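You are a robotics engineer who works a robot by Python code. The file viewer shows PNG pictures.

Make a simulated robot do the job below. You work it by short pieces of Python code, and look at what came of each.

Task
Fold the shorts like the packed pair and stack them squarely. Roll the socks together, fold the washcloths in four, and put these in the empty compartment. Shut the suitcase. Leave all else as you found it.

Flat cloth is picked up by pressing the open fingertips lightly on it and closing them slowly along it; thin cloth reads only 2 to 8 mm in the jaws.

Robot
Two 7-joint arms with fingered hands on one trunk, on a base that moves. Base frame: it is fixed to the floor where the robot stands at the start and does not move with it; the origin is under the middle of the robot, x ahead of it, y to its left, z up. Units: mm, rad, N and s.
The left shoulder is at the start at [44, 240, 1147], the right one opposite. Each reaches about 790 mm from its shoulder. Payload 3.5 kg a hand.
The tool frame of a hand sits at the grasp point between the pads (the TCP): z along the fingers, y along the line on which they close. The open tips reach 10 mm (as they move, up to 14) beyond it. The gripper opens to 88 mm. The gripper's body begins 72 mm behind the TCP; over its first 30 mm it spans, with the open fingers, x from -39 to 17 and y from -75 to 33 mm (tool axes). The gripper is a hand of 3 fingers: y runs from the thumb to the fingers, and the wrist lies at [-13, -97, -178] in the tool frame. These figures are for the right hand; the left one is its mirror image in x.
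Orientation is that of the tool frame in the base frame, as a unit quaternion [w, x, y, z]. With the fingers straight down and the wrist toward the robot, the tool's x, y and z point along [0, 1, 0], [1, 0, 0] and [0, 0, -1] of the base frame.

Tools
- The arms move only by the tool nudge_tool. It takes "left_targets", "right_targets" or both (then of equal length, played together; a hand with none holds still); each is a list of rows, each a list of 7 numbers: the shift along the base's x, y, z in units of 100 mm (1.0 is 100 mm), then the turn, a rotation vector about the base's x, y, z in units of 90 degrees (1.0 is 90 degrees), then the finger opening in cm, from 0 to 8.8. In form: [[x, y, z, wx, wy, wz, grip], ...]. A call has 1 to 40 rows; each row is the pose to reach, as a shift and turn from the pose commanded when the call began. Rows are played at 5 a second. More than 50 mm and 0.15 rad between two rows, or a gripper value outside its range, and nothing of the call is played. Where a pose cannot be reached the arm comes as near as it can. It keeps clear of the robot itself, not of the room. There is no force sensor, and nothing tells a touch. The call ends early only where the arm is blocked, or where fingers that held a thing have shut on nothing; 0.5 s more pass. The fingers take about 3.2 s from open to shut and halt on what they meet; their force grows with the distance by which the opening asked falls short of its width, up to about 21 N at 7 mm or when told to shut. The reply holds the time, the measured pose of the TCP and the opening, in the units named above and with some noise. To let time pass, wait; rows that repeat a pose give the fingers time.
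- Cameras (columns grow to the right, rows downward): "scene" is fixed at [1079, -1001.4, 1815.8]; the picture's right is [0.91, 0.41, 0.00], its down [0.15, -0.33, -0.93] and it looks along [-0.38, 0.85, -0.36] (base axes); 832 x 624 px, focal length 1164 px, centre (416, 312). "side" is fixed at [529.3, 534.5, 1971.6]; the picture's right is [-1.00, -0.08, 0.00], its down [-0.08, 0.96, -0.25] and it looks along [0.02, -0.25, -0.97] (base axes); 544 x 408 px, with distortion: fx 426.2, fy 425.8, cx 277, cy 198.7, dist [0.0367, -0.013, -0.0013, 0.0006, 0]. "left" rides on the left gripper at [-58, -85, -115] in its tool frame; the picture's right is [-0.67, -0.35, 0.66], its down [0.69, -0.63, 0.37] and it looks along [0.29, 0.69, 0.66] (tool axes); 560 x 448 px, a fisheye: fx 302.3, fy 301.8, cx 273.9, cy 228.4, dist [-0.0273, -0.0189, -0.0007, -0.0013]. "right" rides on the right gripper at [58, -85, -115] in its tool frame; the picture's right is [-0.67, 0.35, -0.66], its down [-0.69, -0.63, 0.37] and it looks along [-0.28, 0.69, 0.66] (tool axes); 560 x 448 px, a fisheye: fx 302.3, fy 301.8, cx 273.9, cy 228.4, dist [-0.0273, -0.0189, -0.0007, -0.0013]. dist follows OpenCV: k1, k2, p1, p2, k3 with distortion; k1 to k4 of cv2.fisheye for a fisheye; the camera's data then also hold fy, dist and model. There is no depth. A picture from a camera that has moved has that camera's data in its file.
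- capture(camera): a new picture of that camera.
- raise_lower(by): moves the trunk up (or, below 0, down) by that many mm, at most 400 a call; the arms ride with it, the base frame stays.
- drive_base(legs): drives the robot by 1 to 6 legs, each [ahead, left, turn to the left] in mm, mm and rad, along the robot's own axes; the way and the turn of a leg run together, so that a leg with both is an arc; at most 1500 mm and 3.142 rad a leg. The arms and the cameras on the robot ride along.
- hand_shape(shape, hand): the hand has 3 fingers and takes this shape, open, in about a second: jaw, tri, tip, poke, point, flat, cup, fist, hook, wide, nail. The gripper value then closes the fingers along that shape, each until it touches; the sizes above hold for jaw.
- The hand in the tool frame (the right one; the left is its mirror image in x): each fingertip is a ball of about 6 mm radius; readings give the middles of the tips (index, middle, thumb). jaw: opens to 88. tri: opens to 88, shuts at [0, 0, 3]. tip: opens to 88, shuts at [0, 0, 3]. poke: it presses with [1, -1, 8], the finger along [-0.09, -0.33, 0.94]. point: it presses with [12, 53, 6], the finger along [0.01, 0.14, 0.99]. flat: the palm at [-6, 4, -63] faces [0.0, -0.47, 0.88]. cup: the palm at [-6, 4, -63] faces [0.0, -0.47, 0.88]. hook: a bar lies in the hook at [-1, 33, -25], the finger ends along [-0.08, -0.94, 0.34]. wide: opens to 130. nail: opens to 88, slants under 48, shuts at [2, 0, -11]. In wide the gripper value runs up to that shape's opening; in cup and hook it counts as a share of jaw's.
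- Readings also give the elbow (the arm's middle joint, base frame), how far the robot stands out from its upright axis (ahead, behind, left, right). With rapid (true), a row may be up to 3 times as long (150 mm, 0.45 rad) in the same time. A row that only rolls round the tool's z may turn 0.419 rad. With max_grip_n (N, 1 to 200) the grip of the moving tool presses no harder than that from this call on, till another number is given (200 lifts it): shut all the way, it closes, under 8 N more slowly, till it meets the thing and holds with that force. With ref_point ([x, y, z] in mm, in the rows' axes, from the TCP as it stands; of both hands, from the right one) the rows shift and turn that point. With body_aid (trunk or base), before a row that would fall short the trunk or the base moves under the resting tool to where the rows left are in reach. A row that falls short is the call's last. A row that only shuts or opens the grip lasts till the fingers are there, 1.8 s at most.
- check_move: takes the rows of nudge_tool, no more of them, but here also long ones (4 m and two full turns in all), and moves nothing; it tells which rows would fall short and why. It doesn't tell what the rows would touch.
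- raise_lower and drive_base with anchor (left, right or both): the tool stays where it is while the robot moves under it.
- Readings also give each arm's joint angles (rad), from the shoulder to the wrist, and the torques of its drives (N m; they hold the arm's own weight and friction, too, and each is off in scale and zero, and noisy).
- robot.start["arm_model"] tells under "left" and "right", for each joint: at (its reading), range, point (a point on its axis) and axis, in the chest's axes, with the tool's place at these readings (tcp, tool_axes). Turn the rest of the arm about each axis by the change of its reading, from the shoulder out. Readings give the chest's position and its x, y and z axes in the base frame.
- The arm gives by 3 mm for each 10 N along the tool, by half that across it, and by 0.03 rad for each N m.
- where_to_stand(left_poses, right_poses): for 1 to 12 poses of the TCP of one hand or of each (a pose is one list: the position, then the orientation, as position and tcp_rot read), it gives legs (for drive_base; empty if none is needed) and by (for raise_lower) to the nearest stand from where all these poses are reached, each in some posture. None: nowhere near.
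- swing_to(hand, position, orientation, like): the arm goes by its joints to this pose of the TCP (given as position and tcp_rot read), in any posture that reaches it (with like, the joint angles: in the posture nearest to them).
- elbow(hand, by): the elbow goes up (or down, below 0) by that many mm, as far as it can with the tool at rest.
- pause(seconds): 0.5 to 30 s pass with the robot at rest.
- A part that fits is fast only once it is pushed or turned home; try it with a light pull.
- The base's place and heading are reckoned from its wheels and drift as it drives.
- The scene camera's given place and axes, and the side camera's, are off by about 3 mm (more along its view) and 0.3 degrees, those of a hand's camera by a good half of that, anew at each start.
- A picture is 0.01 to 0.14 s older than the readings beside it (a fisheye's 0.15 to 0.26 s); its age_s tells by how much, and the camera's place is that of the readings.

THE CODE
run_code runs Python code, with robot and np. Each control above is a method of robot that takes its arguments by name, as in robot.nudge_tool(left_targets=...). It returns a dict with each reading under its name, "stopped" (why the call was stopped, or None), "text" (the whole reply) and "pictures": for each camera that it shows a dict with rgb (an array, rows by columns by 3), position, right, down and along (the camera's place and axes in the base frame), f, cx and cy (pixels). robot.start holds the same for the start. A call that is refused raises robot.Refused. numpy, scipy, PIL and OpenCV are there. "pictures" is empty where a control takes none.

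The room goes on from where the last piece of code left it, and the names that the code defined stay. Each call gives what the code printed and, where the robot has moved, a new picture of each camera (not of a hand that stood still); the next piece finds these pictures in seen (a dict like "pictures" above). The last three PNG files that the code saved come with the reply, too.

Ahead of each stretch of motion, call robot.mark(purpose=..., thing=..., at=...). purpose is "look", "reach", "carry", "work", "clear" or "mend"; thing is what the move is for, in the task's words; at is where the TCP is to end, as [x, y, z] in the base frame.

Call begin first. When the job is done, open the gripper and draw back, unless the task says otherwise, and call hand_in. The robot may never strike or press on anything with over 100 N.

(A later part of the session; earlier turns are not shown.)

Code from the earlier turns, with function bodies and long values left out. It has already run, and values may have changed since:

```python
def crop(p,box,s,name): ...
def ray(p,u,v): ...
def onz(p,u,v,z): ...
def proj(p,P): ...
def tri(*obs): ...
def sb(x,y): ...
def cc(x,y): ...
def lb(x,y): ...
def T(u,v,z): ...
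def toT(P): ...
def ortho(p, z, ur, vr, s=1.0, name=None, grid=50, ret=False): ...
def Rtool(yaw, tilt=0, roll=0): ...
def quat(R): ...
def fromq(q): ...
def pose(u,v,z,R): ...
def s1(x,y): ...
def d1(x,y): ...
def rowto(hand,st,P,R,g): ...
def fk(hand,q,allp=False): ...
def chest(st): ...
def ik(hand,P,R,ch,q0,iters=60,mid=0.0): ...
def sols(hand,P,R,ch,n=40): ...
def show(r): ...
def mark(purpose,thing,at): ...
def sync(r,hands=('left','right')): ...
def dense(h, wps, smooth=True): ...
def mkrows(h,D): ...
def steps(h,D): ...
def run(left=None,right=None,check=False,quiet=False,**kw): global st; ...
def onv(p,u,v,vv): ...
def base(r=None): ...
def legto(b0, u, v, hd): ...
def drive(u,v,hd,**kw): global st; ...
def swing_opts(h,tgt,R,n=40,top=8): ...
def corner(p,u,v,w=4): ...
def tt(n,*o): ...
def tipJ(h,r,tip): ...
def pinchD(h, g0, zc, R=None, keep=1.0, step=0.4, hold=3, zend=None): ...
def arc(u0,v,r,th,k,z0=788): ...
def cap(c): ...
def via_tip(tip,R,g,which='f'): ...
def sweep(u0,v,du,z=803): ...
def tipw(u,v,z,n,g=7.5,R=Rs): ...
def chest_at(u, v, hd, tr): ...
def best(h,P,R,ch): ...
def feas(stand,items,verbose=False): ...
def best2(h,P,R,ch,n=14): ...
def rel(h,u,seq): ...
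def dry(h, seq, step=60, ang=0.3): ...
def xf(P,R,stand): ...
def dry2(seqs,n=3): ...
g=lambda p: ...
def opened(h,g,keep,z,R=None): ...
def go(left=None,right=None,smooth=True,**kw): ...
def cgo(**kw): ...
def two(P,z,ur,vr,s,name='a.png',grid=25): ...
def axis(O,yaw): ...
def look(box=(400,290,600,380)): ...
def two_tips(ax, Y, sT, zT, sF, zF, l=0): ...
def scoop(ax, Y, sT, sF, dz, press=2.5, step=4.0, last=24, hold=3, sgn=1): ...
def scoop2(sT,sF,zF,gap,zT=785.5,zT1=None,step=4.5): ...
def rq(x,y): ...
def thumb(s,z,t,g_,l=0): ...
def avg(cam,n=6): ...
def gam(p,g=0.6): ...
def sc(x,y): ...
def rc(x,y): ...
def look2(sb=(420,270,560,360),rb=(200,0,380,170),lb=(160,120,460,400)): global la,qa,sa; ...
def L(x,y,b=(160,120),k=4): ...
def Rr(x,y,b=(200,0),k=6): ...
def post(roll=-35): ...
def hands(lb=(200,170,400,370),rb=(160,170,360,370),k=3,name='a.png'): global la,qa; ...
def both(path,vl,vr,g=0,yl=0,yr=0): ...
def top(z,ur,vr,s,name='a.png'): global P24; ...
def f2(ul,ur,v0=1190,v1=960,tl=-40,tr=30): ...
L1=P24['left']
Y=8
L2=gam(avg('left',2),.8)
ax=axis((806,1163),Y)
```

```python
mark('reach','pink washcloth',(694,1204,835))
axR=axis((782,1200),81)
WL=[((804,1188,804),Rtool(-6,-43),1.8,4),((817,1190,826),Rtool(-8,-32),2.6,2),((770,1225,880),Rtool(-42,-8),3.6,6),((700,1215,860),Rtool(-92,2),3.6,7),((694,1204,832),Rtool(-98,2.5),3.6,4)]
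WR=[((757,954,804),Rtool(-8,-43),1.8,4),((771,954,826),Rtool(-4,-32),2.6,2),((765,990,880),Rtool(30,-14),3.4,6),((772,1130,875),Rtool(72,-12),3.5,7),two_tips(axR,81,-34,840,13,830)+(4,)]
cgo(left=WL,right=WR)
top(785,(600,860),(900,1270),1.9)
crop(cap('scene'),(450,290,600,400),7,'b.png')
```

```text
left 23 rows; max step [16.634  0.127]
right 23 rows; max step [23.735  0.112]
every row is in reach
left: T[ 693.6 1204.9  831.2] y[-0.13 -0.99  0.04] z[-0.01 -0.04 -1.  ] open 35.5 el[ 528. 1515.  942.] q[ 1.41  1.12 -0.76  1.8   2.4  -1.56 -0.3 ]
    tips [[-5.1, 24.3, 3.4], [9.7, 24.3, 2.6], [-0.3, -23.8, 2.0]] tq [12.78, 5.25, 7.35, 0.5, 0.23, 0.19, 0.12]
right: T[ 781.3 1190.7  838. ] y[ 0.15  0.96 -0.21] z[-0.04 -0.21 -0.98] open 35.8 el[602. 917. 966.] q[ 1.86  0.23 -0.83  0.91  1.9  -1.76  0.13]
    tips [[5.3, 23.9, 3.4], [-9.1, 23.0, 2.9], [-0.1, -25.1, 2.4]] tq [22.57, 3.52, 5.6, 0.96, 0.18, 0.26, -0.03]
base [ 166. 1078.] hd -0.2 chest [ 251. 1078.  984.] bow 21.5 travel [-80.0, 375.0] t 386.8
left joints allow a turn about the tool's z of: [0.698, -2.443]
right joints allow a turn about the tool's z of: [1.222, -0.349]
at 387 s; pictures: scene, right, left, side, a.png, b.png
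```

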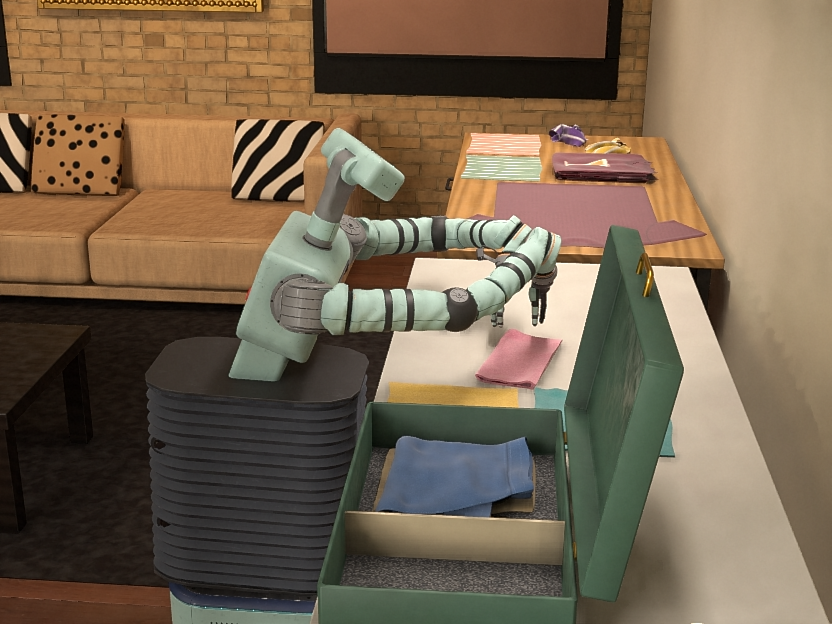

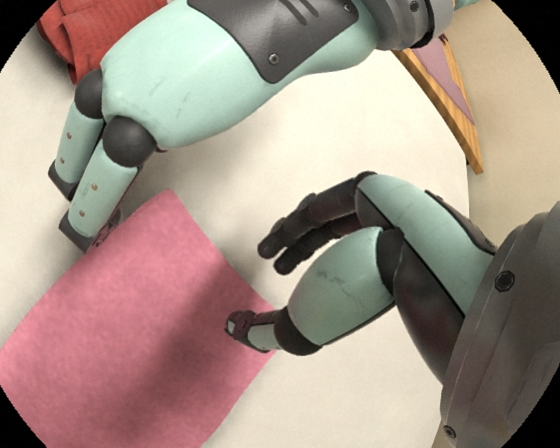

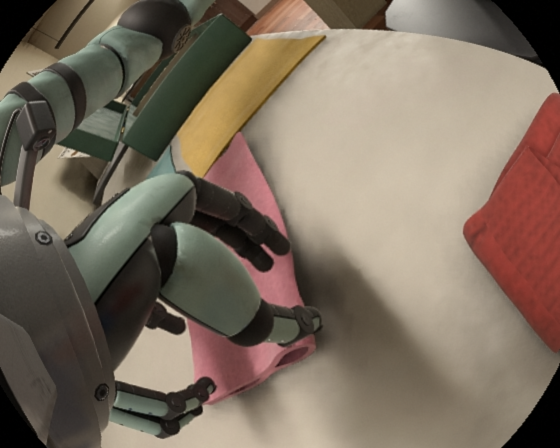

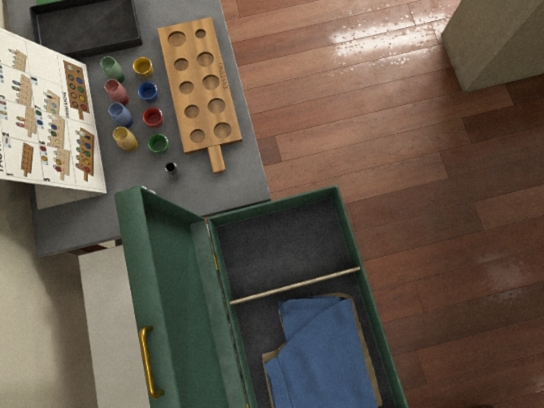

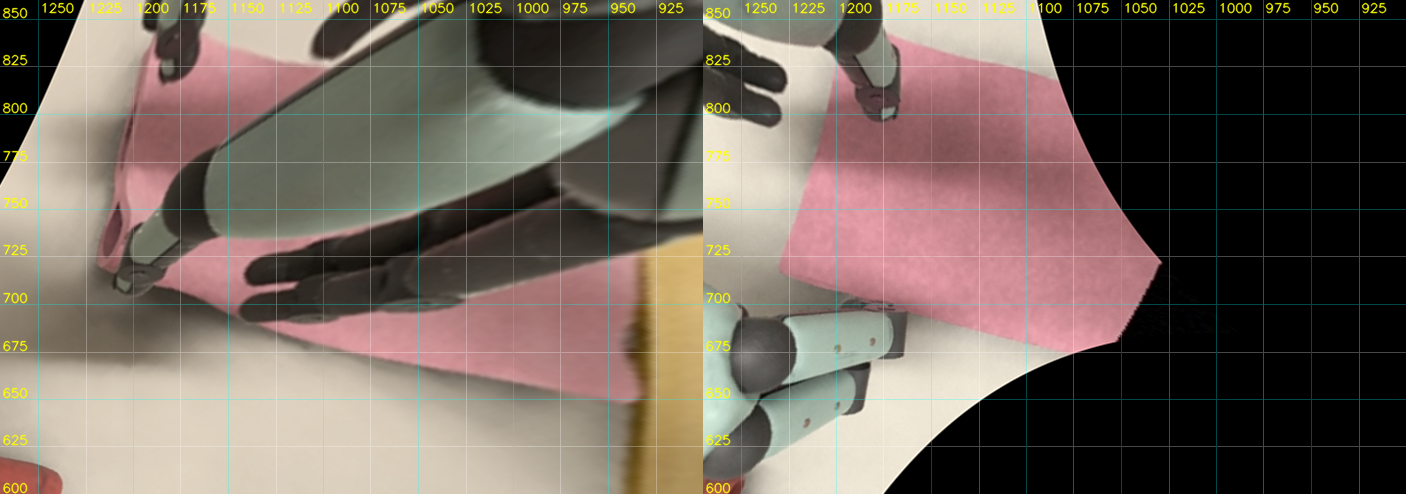

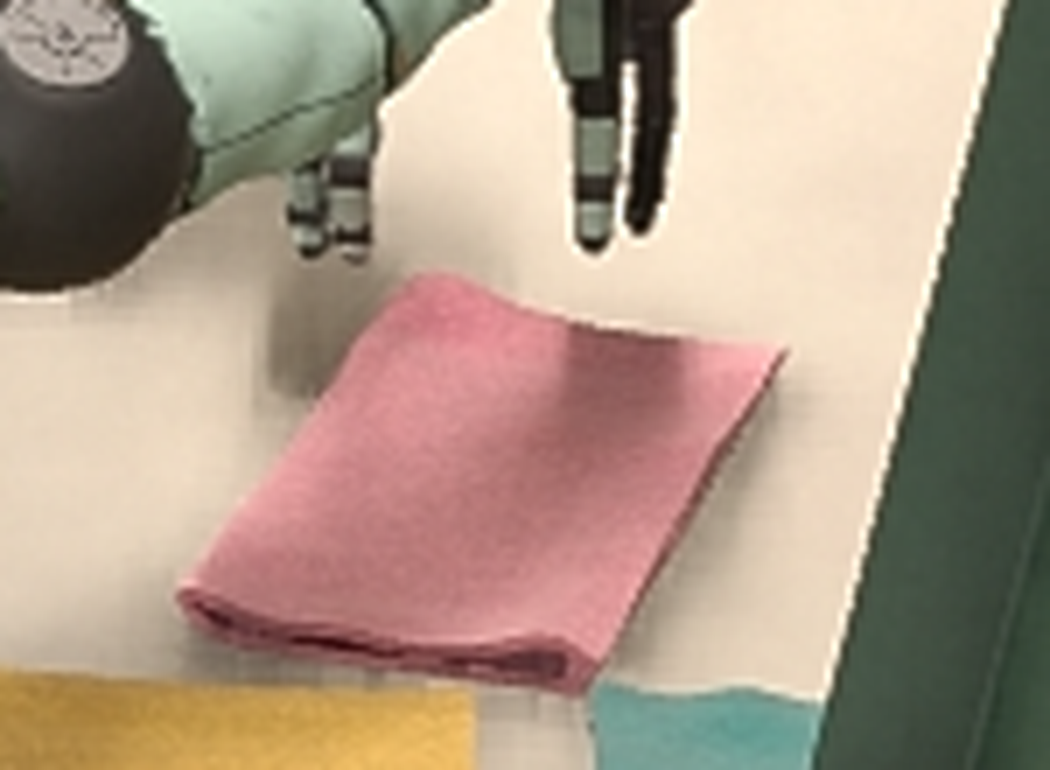

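```python
sa=gam(avg('scene',8),.8)
crop(sa,(465,320,575,400),10,'b.png')
la=gam(avg('left',3),.8);qa=gam(avg('right',3),.8)
crop(la,(160,290,340,430),6,'c.png')
ortho(sa,785,(600,880),(900,1270),2.5,'a.png',grid=25)
```

```text
at 387 s; pictures: b.png, c.png, a.png
```

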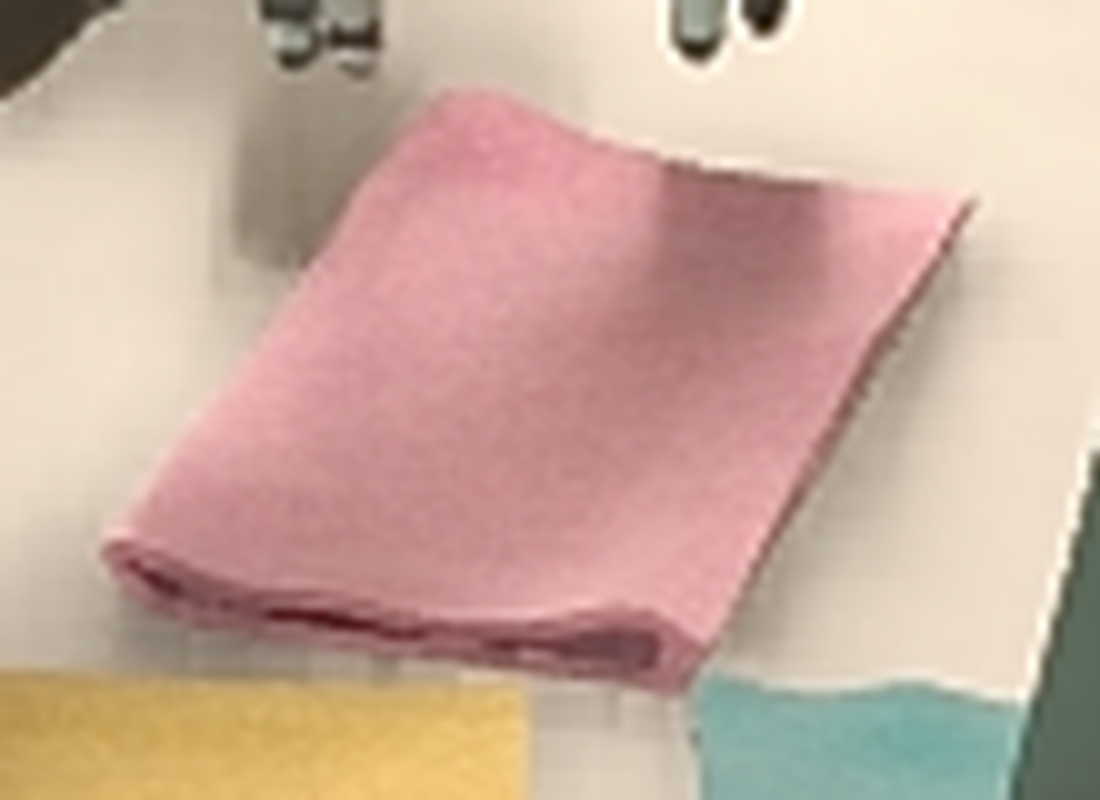

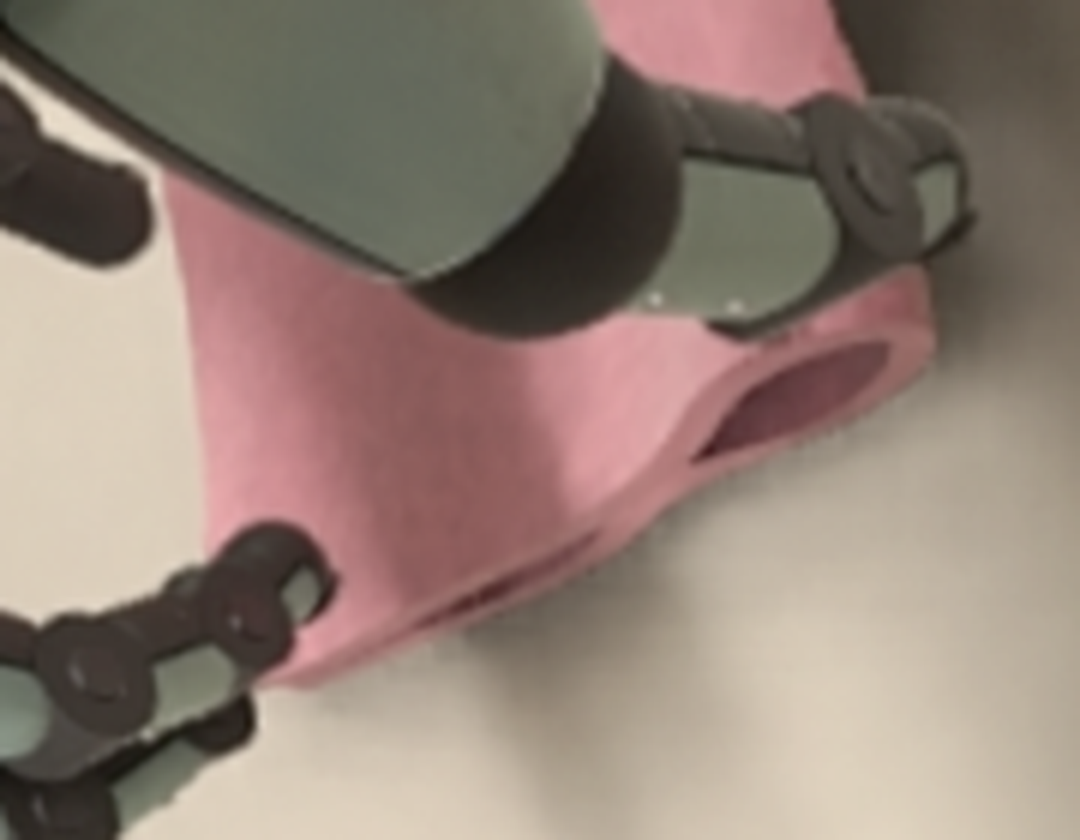

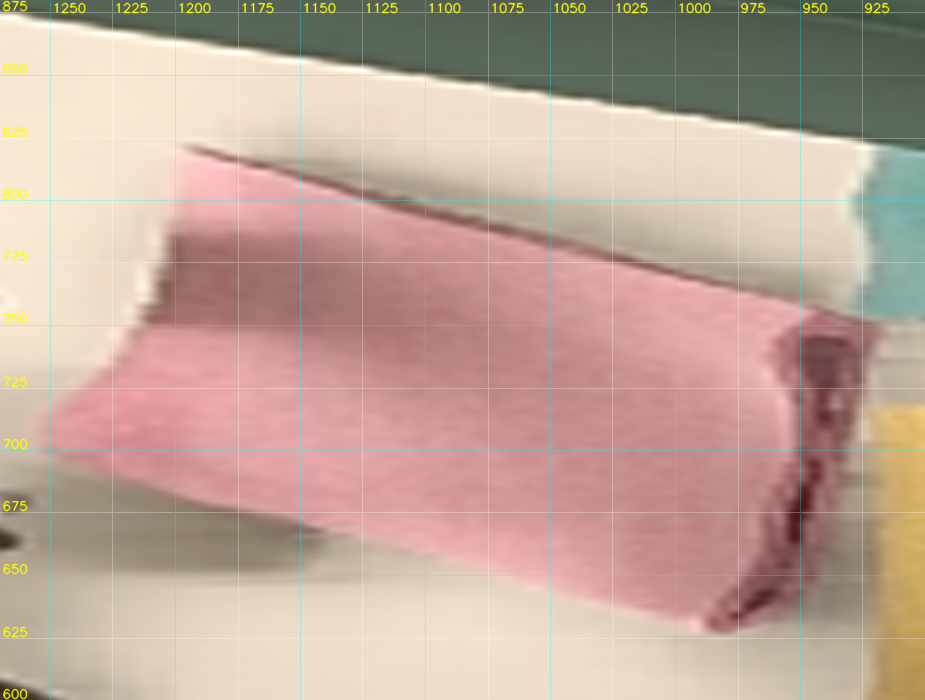

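```python
Y=-104
axL=axis((737,1223),Y);axR=axis((824,1200),Y+180)
def seqs():
    L=[(axL(13,790),Rtool(Y,2.5)),(axL(130,905),Rtool(Y,-20)),(axL(250,803),Rtool(Y,-42))]
    a=two_tips(axR,Y+180,-34,793,13,782.5);b=two_tips(axR,Y+180,-34,793,-15,784.5)
    R=[a[:2],b[:2],(axR(-135,905),Rtool(Y+180,5)),(axR(-250,805),Rtool(Y+180,28))]
    return L,R
L,R=seqs()
for sd in [(166,1078,0,80),(200,1078,0,80),(210,1078,0,80),(210,1050,0,80),(210,1020,0,80)]:
    print(sd,feas(sd,[('left',p,r) for p,r in L]),feas(sd,[('right',p,r) for p,r in R]))
print(dry2({'left':[(p,r,None) for p,r in [L[0]]+L],'right':[(p,r,None) for p,r in R]}))
sd=(210,1060,0,80)
print(dry2({'left':[(p,r,sd) for p,r in [L[0]]+L],'right':[(p,r,sd) for p,r in R]}))
```

```text
(166, 1078, 0, 80) [0.45, 0.44, 0.6] [0.49, -1.0, 0.88, 0.55]
(200, 1078, 0, 80) [0.47, 0.42, 0.59] [0.68, 0.59, 0.89, 0.56]
(210, 1078, 0, 80) [0.48, 0.42, 0.59] [0.71, 0.62, 0.88, 0.57]
(210, 1050, 0, 80) [0.42, 0.39, 0.6] [0.63, 0.48, 0.89, 0.6]
(210, 1020, 0, 80) [0.4, 0.36, 0.59] [0.49, -1.0, 0.95, 0.6]
right hand would fall short: row 5, 6 (row 5: the arm is stretched; short by 5.0 mm and 0.087 rad; another posture of the arm reaches the last pose; with body_aid the robot looks for a place from which the rows are in reach)
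every row is in reach
at 387 s; pictures: scene, side
```

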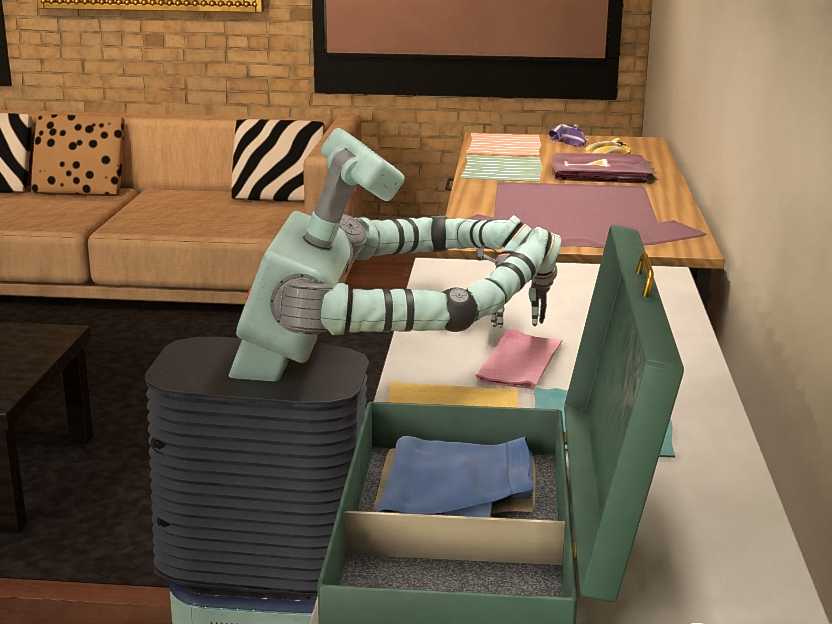

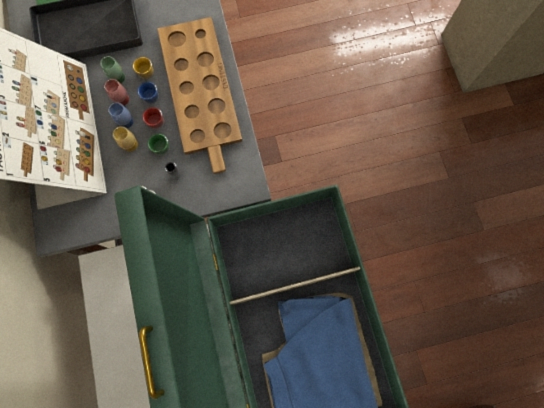

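```python
mark('reach','pink washcloth',(735,1205,831))
drive(207,1078,0)
top(785,(640,900),(1060,1290),2.6)
```

```text
leg [41.057  0.529  0.003]
left: T[ 732.8 1207.5  831.7] y[-0.13 -0.99  0.04] z[-0.   -0.04 -1.  ] open 35.5 el[ 567. 1516.  942.] q[ 1.41  1.12 -0.76  1.81  2.4  -1.56 -0.3 ]
    tips [[-5.1, 24.3, 3.4], [9.7, 24.3, 2.6], [-0.3, -23.8, 2.0]] tq [12.32, 5.04, 6.79, 0.59, 0.16, 0.23, 0.08]
right: T[ 820.5 1193.8  838.8] y[ 0.15  0.97 -0.21] z[-0.04 -0.21 -0.98] open 35.8 el[642. 919. 966.] q[ 1.86  0.23 -0.83  0.91  1.9  -1.77  0.13]
    tips [[5.3, 23.9, 3.4], [-9.1, 23.0, 2.9], [-0.1, -25.1, 2.4]] tq [21.42, 4.48, 5.11, 0.91, 0.11, 0.29, -0.08]
base [ 206. 1078.] hd 0.5 chest [ 291. 1079.  984.] bow 21.5 travel [-79.0, 375.0] t 388.3
at 388 s; pictures: scene, right, left, side, a.png
```

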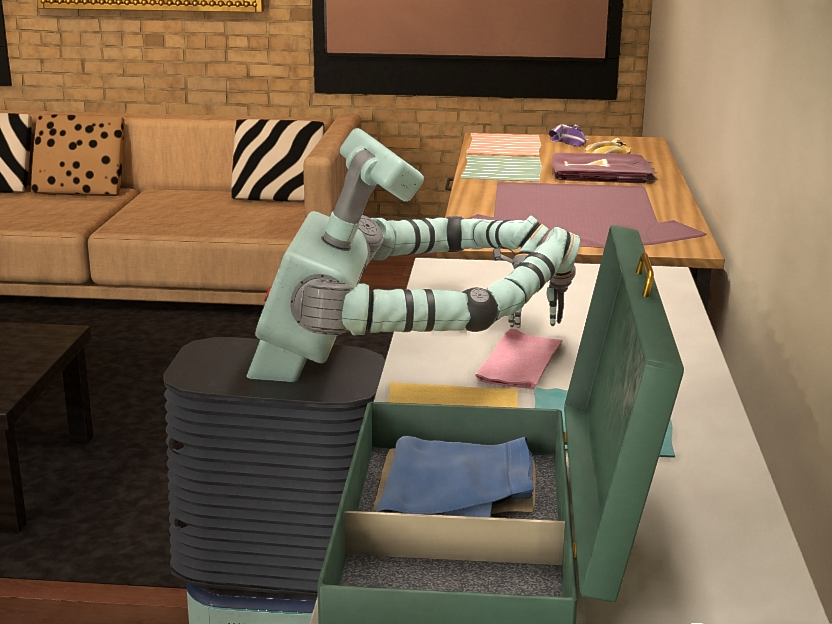

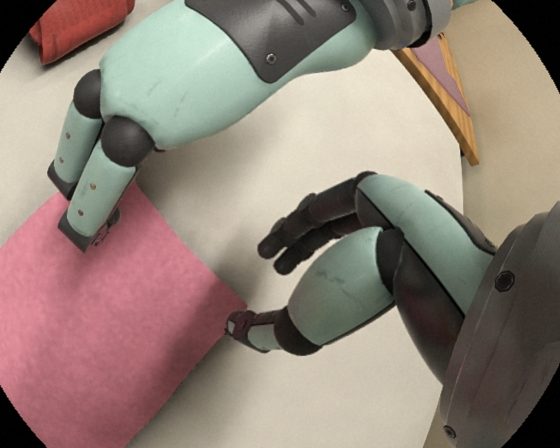

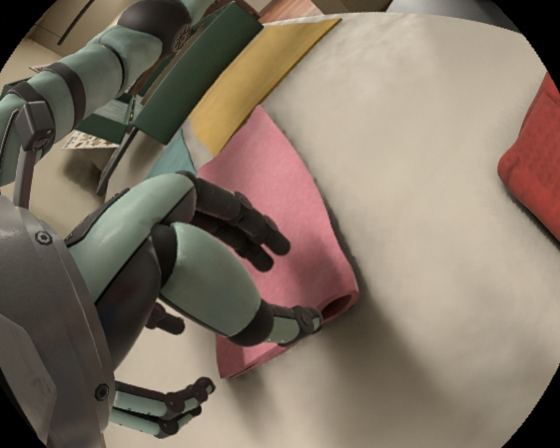

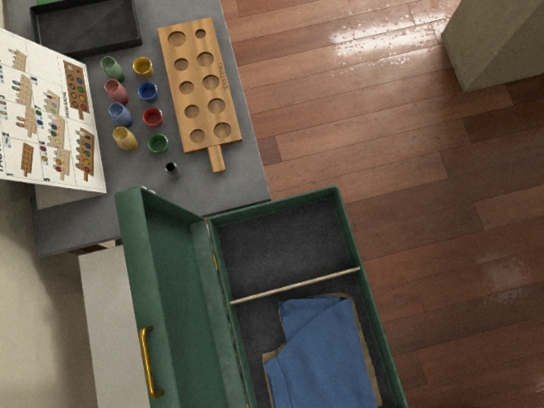

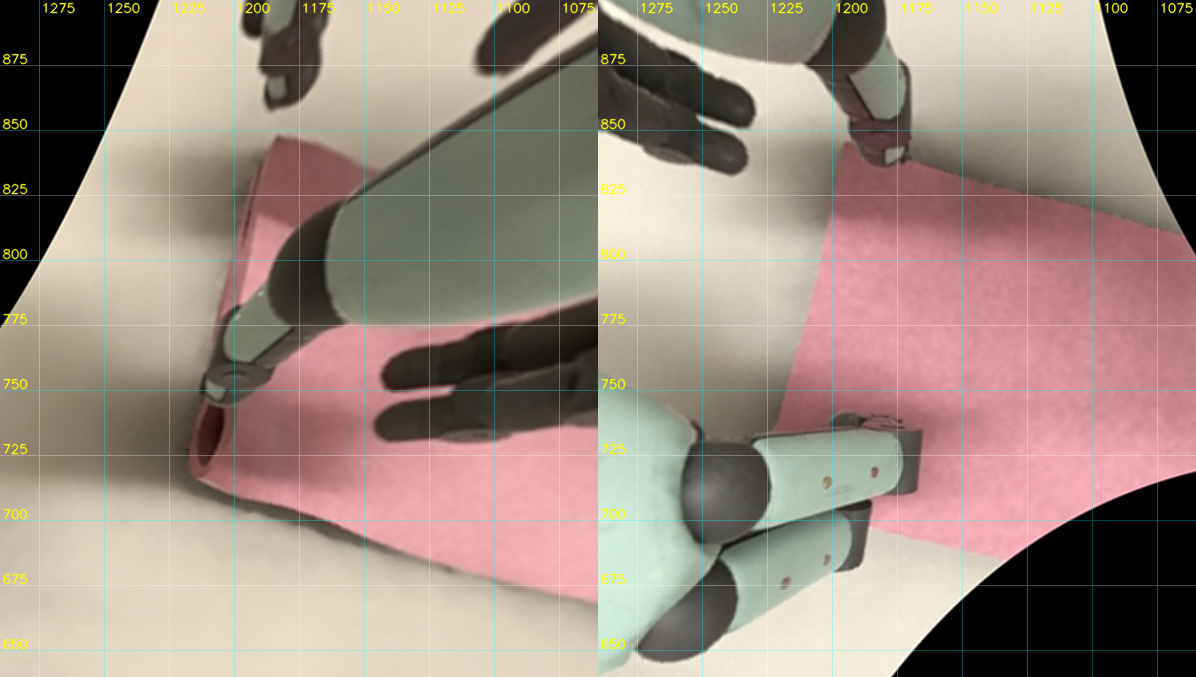

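```python
Y=-104
axL=axis((733,1215),Y);axR=axis((825,1195),Y+180)
mark('reach','pink washcloth',axL(22,790))
ok=cgo(left=[two_tips(axL,Y,-13,800,31,804)+(4,),two_tips(axL,Y,-13,786,31,789.5)+(2,)],right=[two_tips(axR,Y+180,-30,807,13,797)+(4,),two_tips(axR,Y+180,-30,793,13,782.5)+(2,)])
if ok:
    fs=np.linspace(0,1,8)[1:]
    DR=[two_tips(axR,Y+180,-30,793,13-24*f,782.5+2*f**4) for f in fs]
    DR+=[(DR[-1][0]+axR(-2,1)-axR(0,0),DR[-1][1],0.0)]*3
    DL=[two_tips(axL,Y,-13+24*f,786,31,789.5) for f in fs]
    DL+=[(DL[-1][0]+axL(2,0.5)-axL(0,0),DL[-1][1],0.0)]*3
    run(DL,DR)
hands()
```

```text
left 6 rows; max step [8.853 0.031]
right 6 rows; max step [11.412  0.023]
every row is in reach
left: T[ 730.7 1206.3  792.5] y[-0.24 -0.97  0.08] z[-0.02 -0.08 -1.  ] open 32.0 el[ 565. 1511.  914.] q[ 1.32  1.05 -0.75  1.74  2.42 -1.58 -0.48]
    tips [[-4.7, 21.7, 3.2], [9.1, 21.1, 2.4], [0.4, -22.2, 2.5]] tq [10.99, 4.83, 4.87, 0.48, -0.29, -0.28, 0.05]
right: T[ 822.9 1187.9  793.5] y[ 0.24  0.94 -0.23] z[-0.05 -0.22 -0.97] open 33.5 el[641. 912. 941.] q[ 1.78  0.23 -0.87  0.94  1.79 -1.68  0.18]
    tips [[4.7, 21.1, 3.8], [-8.8, 22.0, 2.5], [0.2, -22.8, 1.7]] tq [17.01, 3.16, 2.75, -0.23, -0.2, -0.68, -0.18]
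base [ 206. 1078.] hd 0.5 chest [ 289. 1079.  984.] bow 21.4 travel [-79.0, 375.0] t 390.0
left joints allow a turn about the tool's z of: [0.698, -2.443]
right joints allow a turn about the tool's z of: [1.222, -0.349]
left: T[ 727.6 1192.8  792.7] y[-0.24 -0.96  0.17] z[-0.04 -0.17 -0.98] open 9.9 el[ 562. 1509.  901.] q[ 1.27  1.03 -0.71  1.74  2.44 -1.53 -0.52]
    tips [[-4.2, 11.4, 2.6], [9.8, 9.2, 1.8], [-3.2, -3.3, -1.5]] tq [10.12, 4.72, 4.59, 1.45, -0.07, -0.15, 0.15]
right: T[ 819.9 1174.4  792.8] y[ 0.22  0.89 -0.41] z[-0.1  -0.39 -0.91] open 3.6 el[636. 940. 959.] q[ 1.86  0.16 -0.92  0.78  1.86 -1.85  0.22]
    tips [[7.3, 5.4, 1.8], [-9.5, 3.0, 1.4], [3.8, -1.7, 0.5]] tq [20.75, 4.07, 4.43, 0.4, -0.06, 0.08, -0.1]
base [ 206. 1078.] hd 0.5 chest [ 290. 1079.  984.] bow 21.4 travel [-79.0, 375.0] t 392.5
left joints allow a turn about the tool's z of: [0.698, -2.443]
right joints allow a turn about the tool's z of: [1.047, -0.175]
at 393 s; pictures: scene, right, left, side, a.png
```

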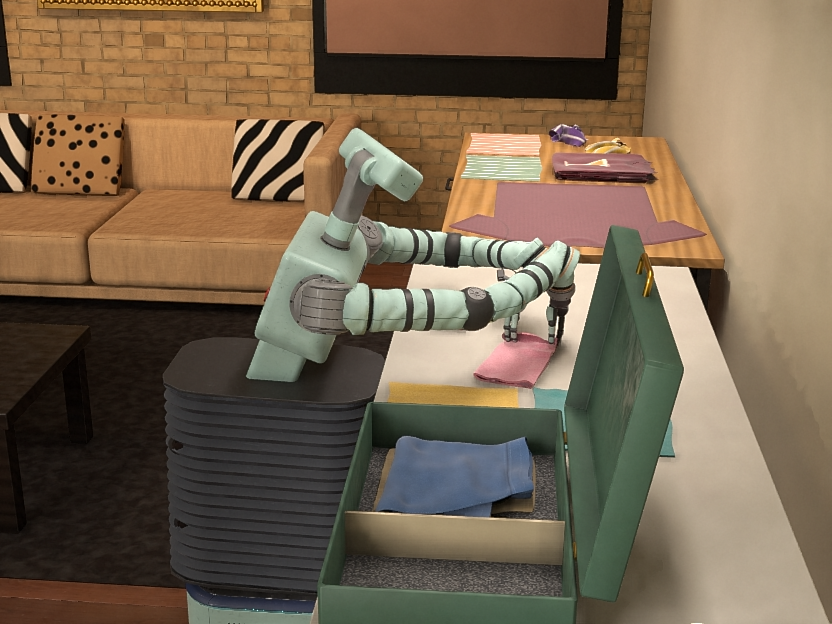

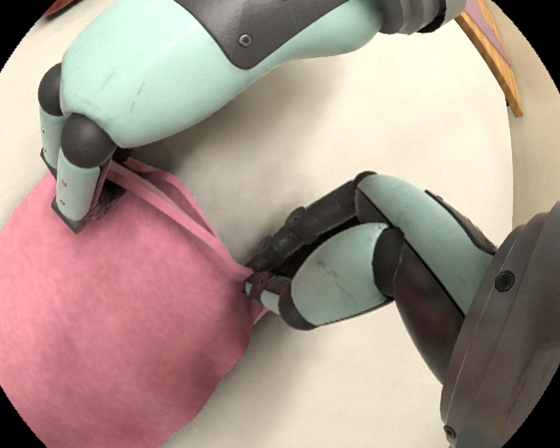

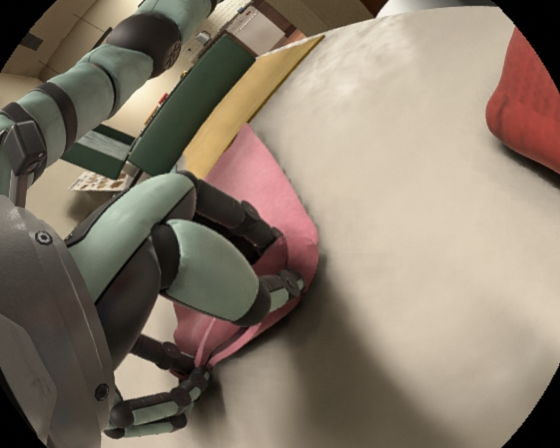

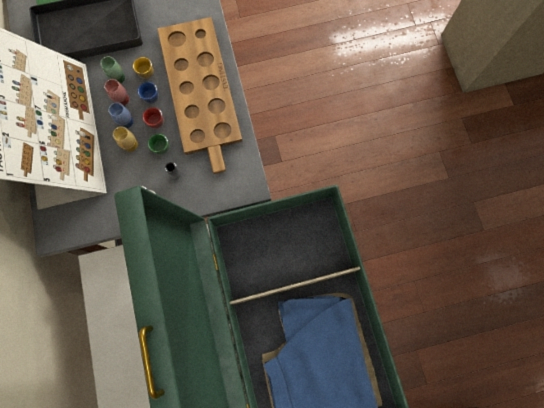

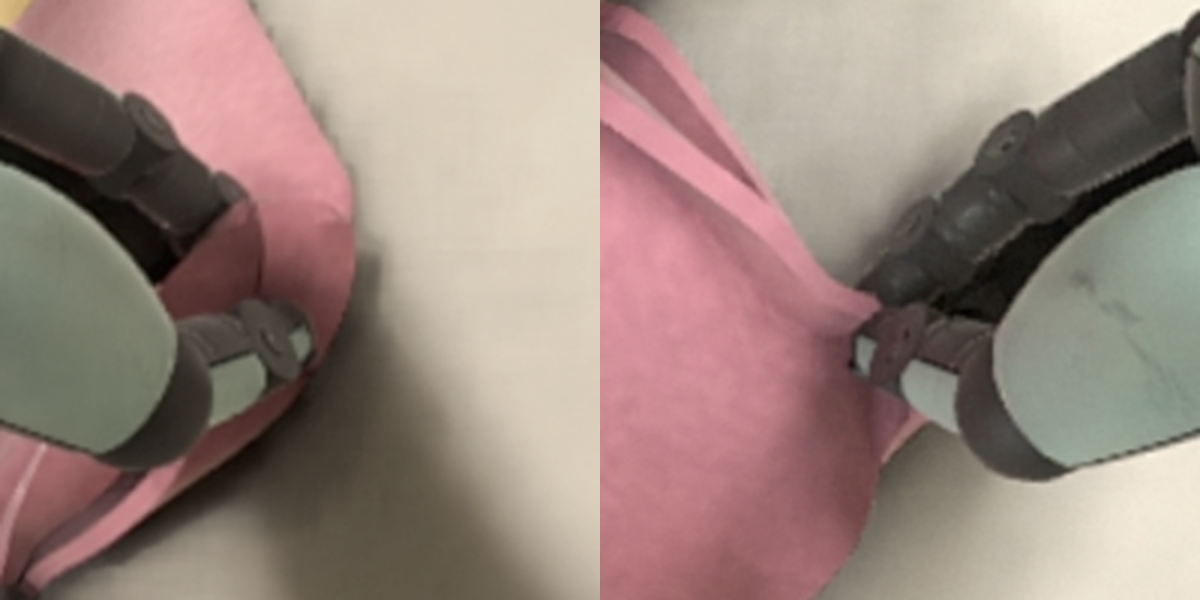

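```python
mark('work','pink washcloth',axL(165,880))
WL=[(axL(40,826),Rtool(Y,4),0,3),(axL(95,872),Rtool(Y,-8),0,4),(axL(160,885),Rtool(Y,-22),0,4)]
WR=[(axR(-38,826),Rtool(Y+180,-18),0,3),(axR(-93,872),Rtool(Y+180,-4),0,4),(axR(-158,885),Rtool(Y+180,10),0,4)]
cgo(left=WL,right=WR)
top(785,(600,860),(880,1150),2.4)
crop(gam(avg('scene',4),.8),(440,290,580,400),8,'b.png')
```

```text
left 11 rows; max step [21.812  0.061]
right 11 rows; max step [21.812  0.061]
every row is in reach
left: T[ 695.1 1058.6  884.8] y[-0.22 -0.9  -0.38] z[ 0.09  0.37 -0.93] open 5.8 el[ 643. 1354. 1037.] q[ 2.    0.67 -1.14  1.66  2.38 -1.81  0.2 ]
    tips [[-9.1, 10.7, 2.9], [9.7, 6.8, 2.0], [-1.8, -3.0, 1.8]] tq [14.63, 3.24, 7.17, -1.12, 0.05, 0.1, 0.1]
right: T[ 786.  1041.   884.5] y[0.24 0.96 0.17] z[ 0.04  0.17 -0.99] open 1.3 el[613. 721. 900.] q[ 1.42  0.77 -0.5   1.72  1.99 -1.61  0.22]
    tips [[3.4, 5.1, 3.2], [-7.5, 1.6, 0.4], [1.1, -2.3, 0.0]] tq [19.38, 4.44, 6.42, 0.47, 0.14, 0.4, -0.01]
base [ 206. 1078.] hd 0.5 chest [ 291. 1078.  984.] bow 21.5 travel [-79.0, 375.0] t 396.1
left joints allow a turn about the tool's z of: [0.524, -2.443]
right joints allow a turn about the tool's z of: [1.047, -1.222]
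at 396 s; pictures: scene, right, left, side, a.png, b.png
```

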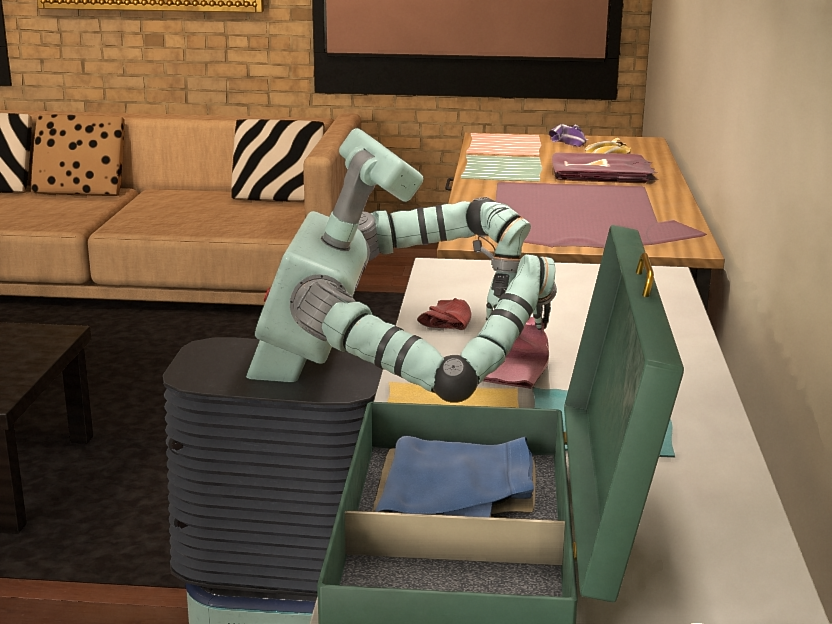

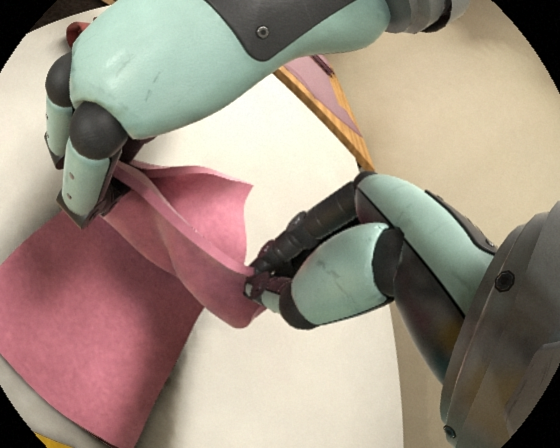

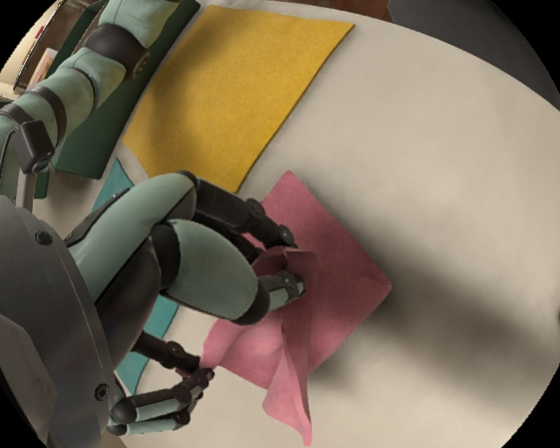

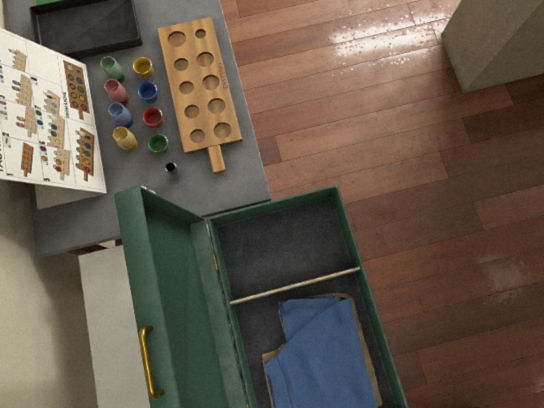

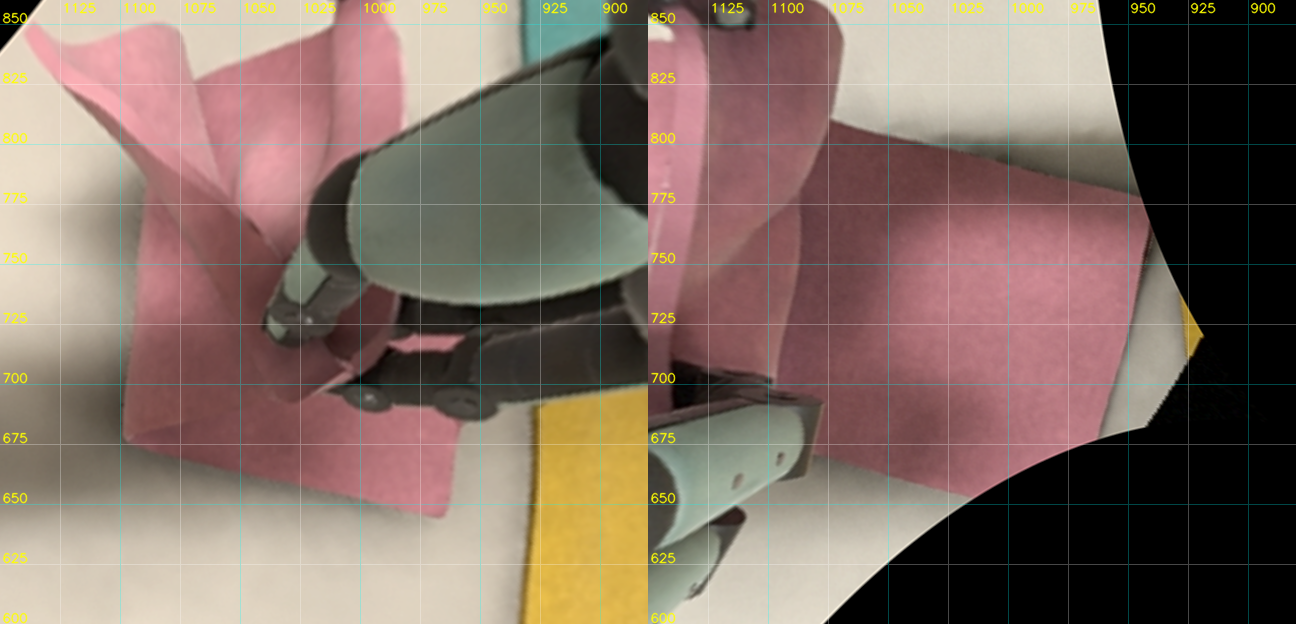

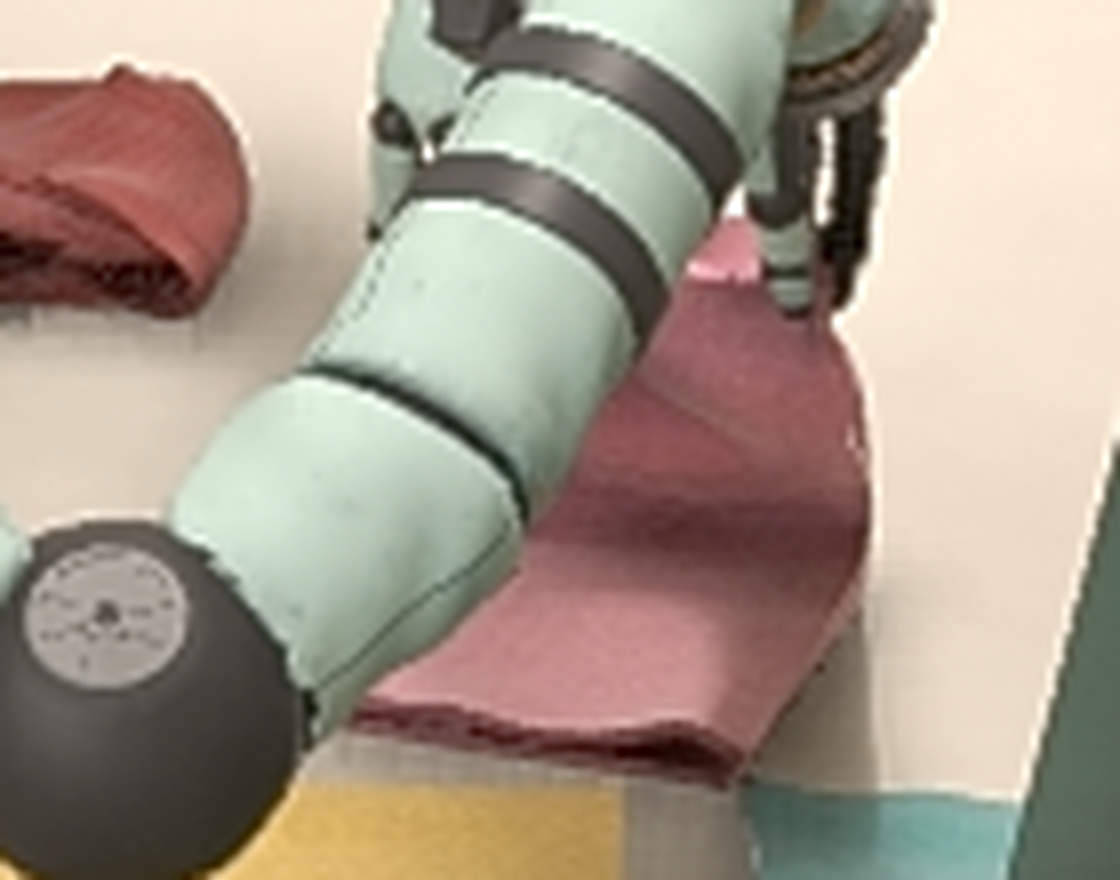

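```python
mark('work','pink washcloth',(762,953,803))
st=robot.elbow(hand='right',by=130);print(toT(st['right_elbow']).round(),st['stopped'])
Y=-102
WL=[((677,1010,858),Rtool(Y,-34),0,4),((667,982,822),Rtool(Y,-41),0,3),((665,977,802),Rtool(Y,-42),0,2)]
WR=[((771,987,858),Rtool(Y+180,20),0,4),((763,958,822),Rtool(Y+180,27),0,3),((762,953,803),Rtool(Y+180,28),0,2)]
if cgo(left=[w for w in WL[:1]],right=[w for w in WR[:1]]):
    print(toT(st['right_elbow']).round())
top(790,(600,860),(880,1150),2.4)
crop(gam(avg('scene',4),.8),(440,290,580,400),8,'b.png')
```

```text
[ 600.  681. 1027.] None
left 4 rows; max step [14.797  0.053]
right 4 rows; max step [15.75   0.044]
every row is in reach
left: T[ 677.  1008.7  857.5] y[-0.17 -0.81 -0.57] z[ 0.12  0.55 -0.83] open 5.6 el[ 641. 1272. 1052.] q[ 2.13  0.43 -1.3   1.5   2.38 -1.87  0.35]
    tips [[-9.0, 9.5, 3.0], [9.7, 6.8, 2.0], [-1.8, -3.0, 1.8]] tq [14.67, 3.75, 7.16, -0.78, 0.29, 0.11, 0.19]
right: T[770.3 986.4 857.7] y[0.2  0.92 0.34] z[ 0.07  0.33 -0.94] open 1.3 el[554. 623. 985.] q[ 1.54  1.28 -1.03  1.86  2.35 -0.84 -0.43]
    tips [[3.4, 5.1, 3.2], [-7.5, 1.6, 0.4], [1.1, -2.3, 0.0]] tq [16.72, 5.72, 7.48, -1.29, -0.02, 0.4, -0.04]
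base [ 206. 1078.] hd 0.5 chest [ 290. 1077.  984.] bow 21.4 travel [-79.0, 375.0] t 399.0
left joints allow a turn about the tool's z of: [0.524, -1.571]
right joints allow a turn about the tool's z of: [0.349, -1.222]
[554. 623. 985.]
at 399 s; pictures: scene, right, left, side, a.png, b.png
```

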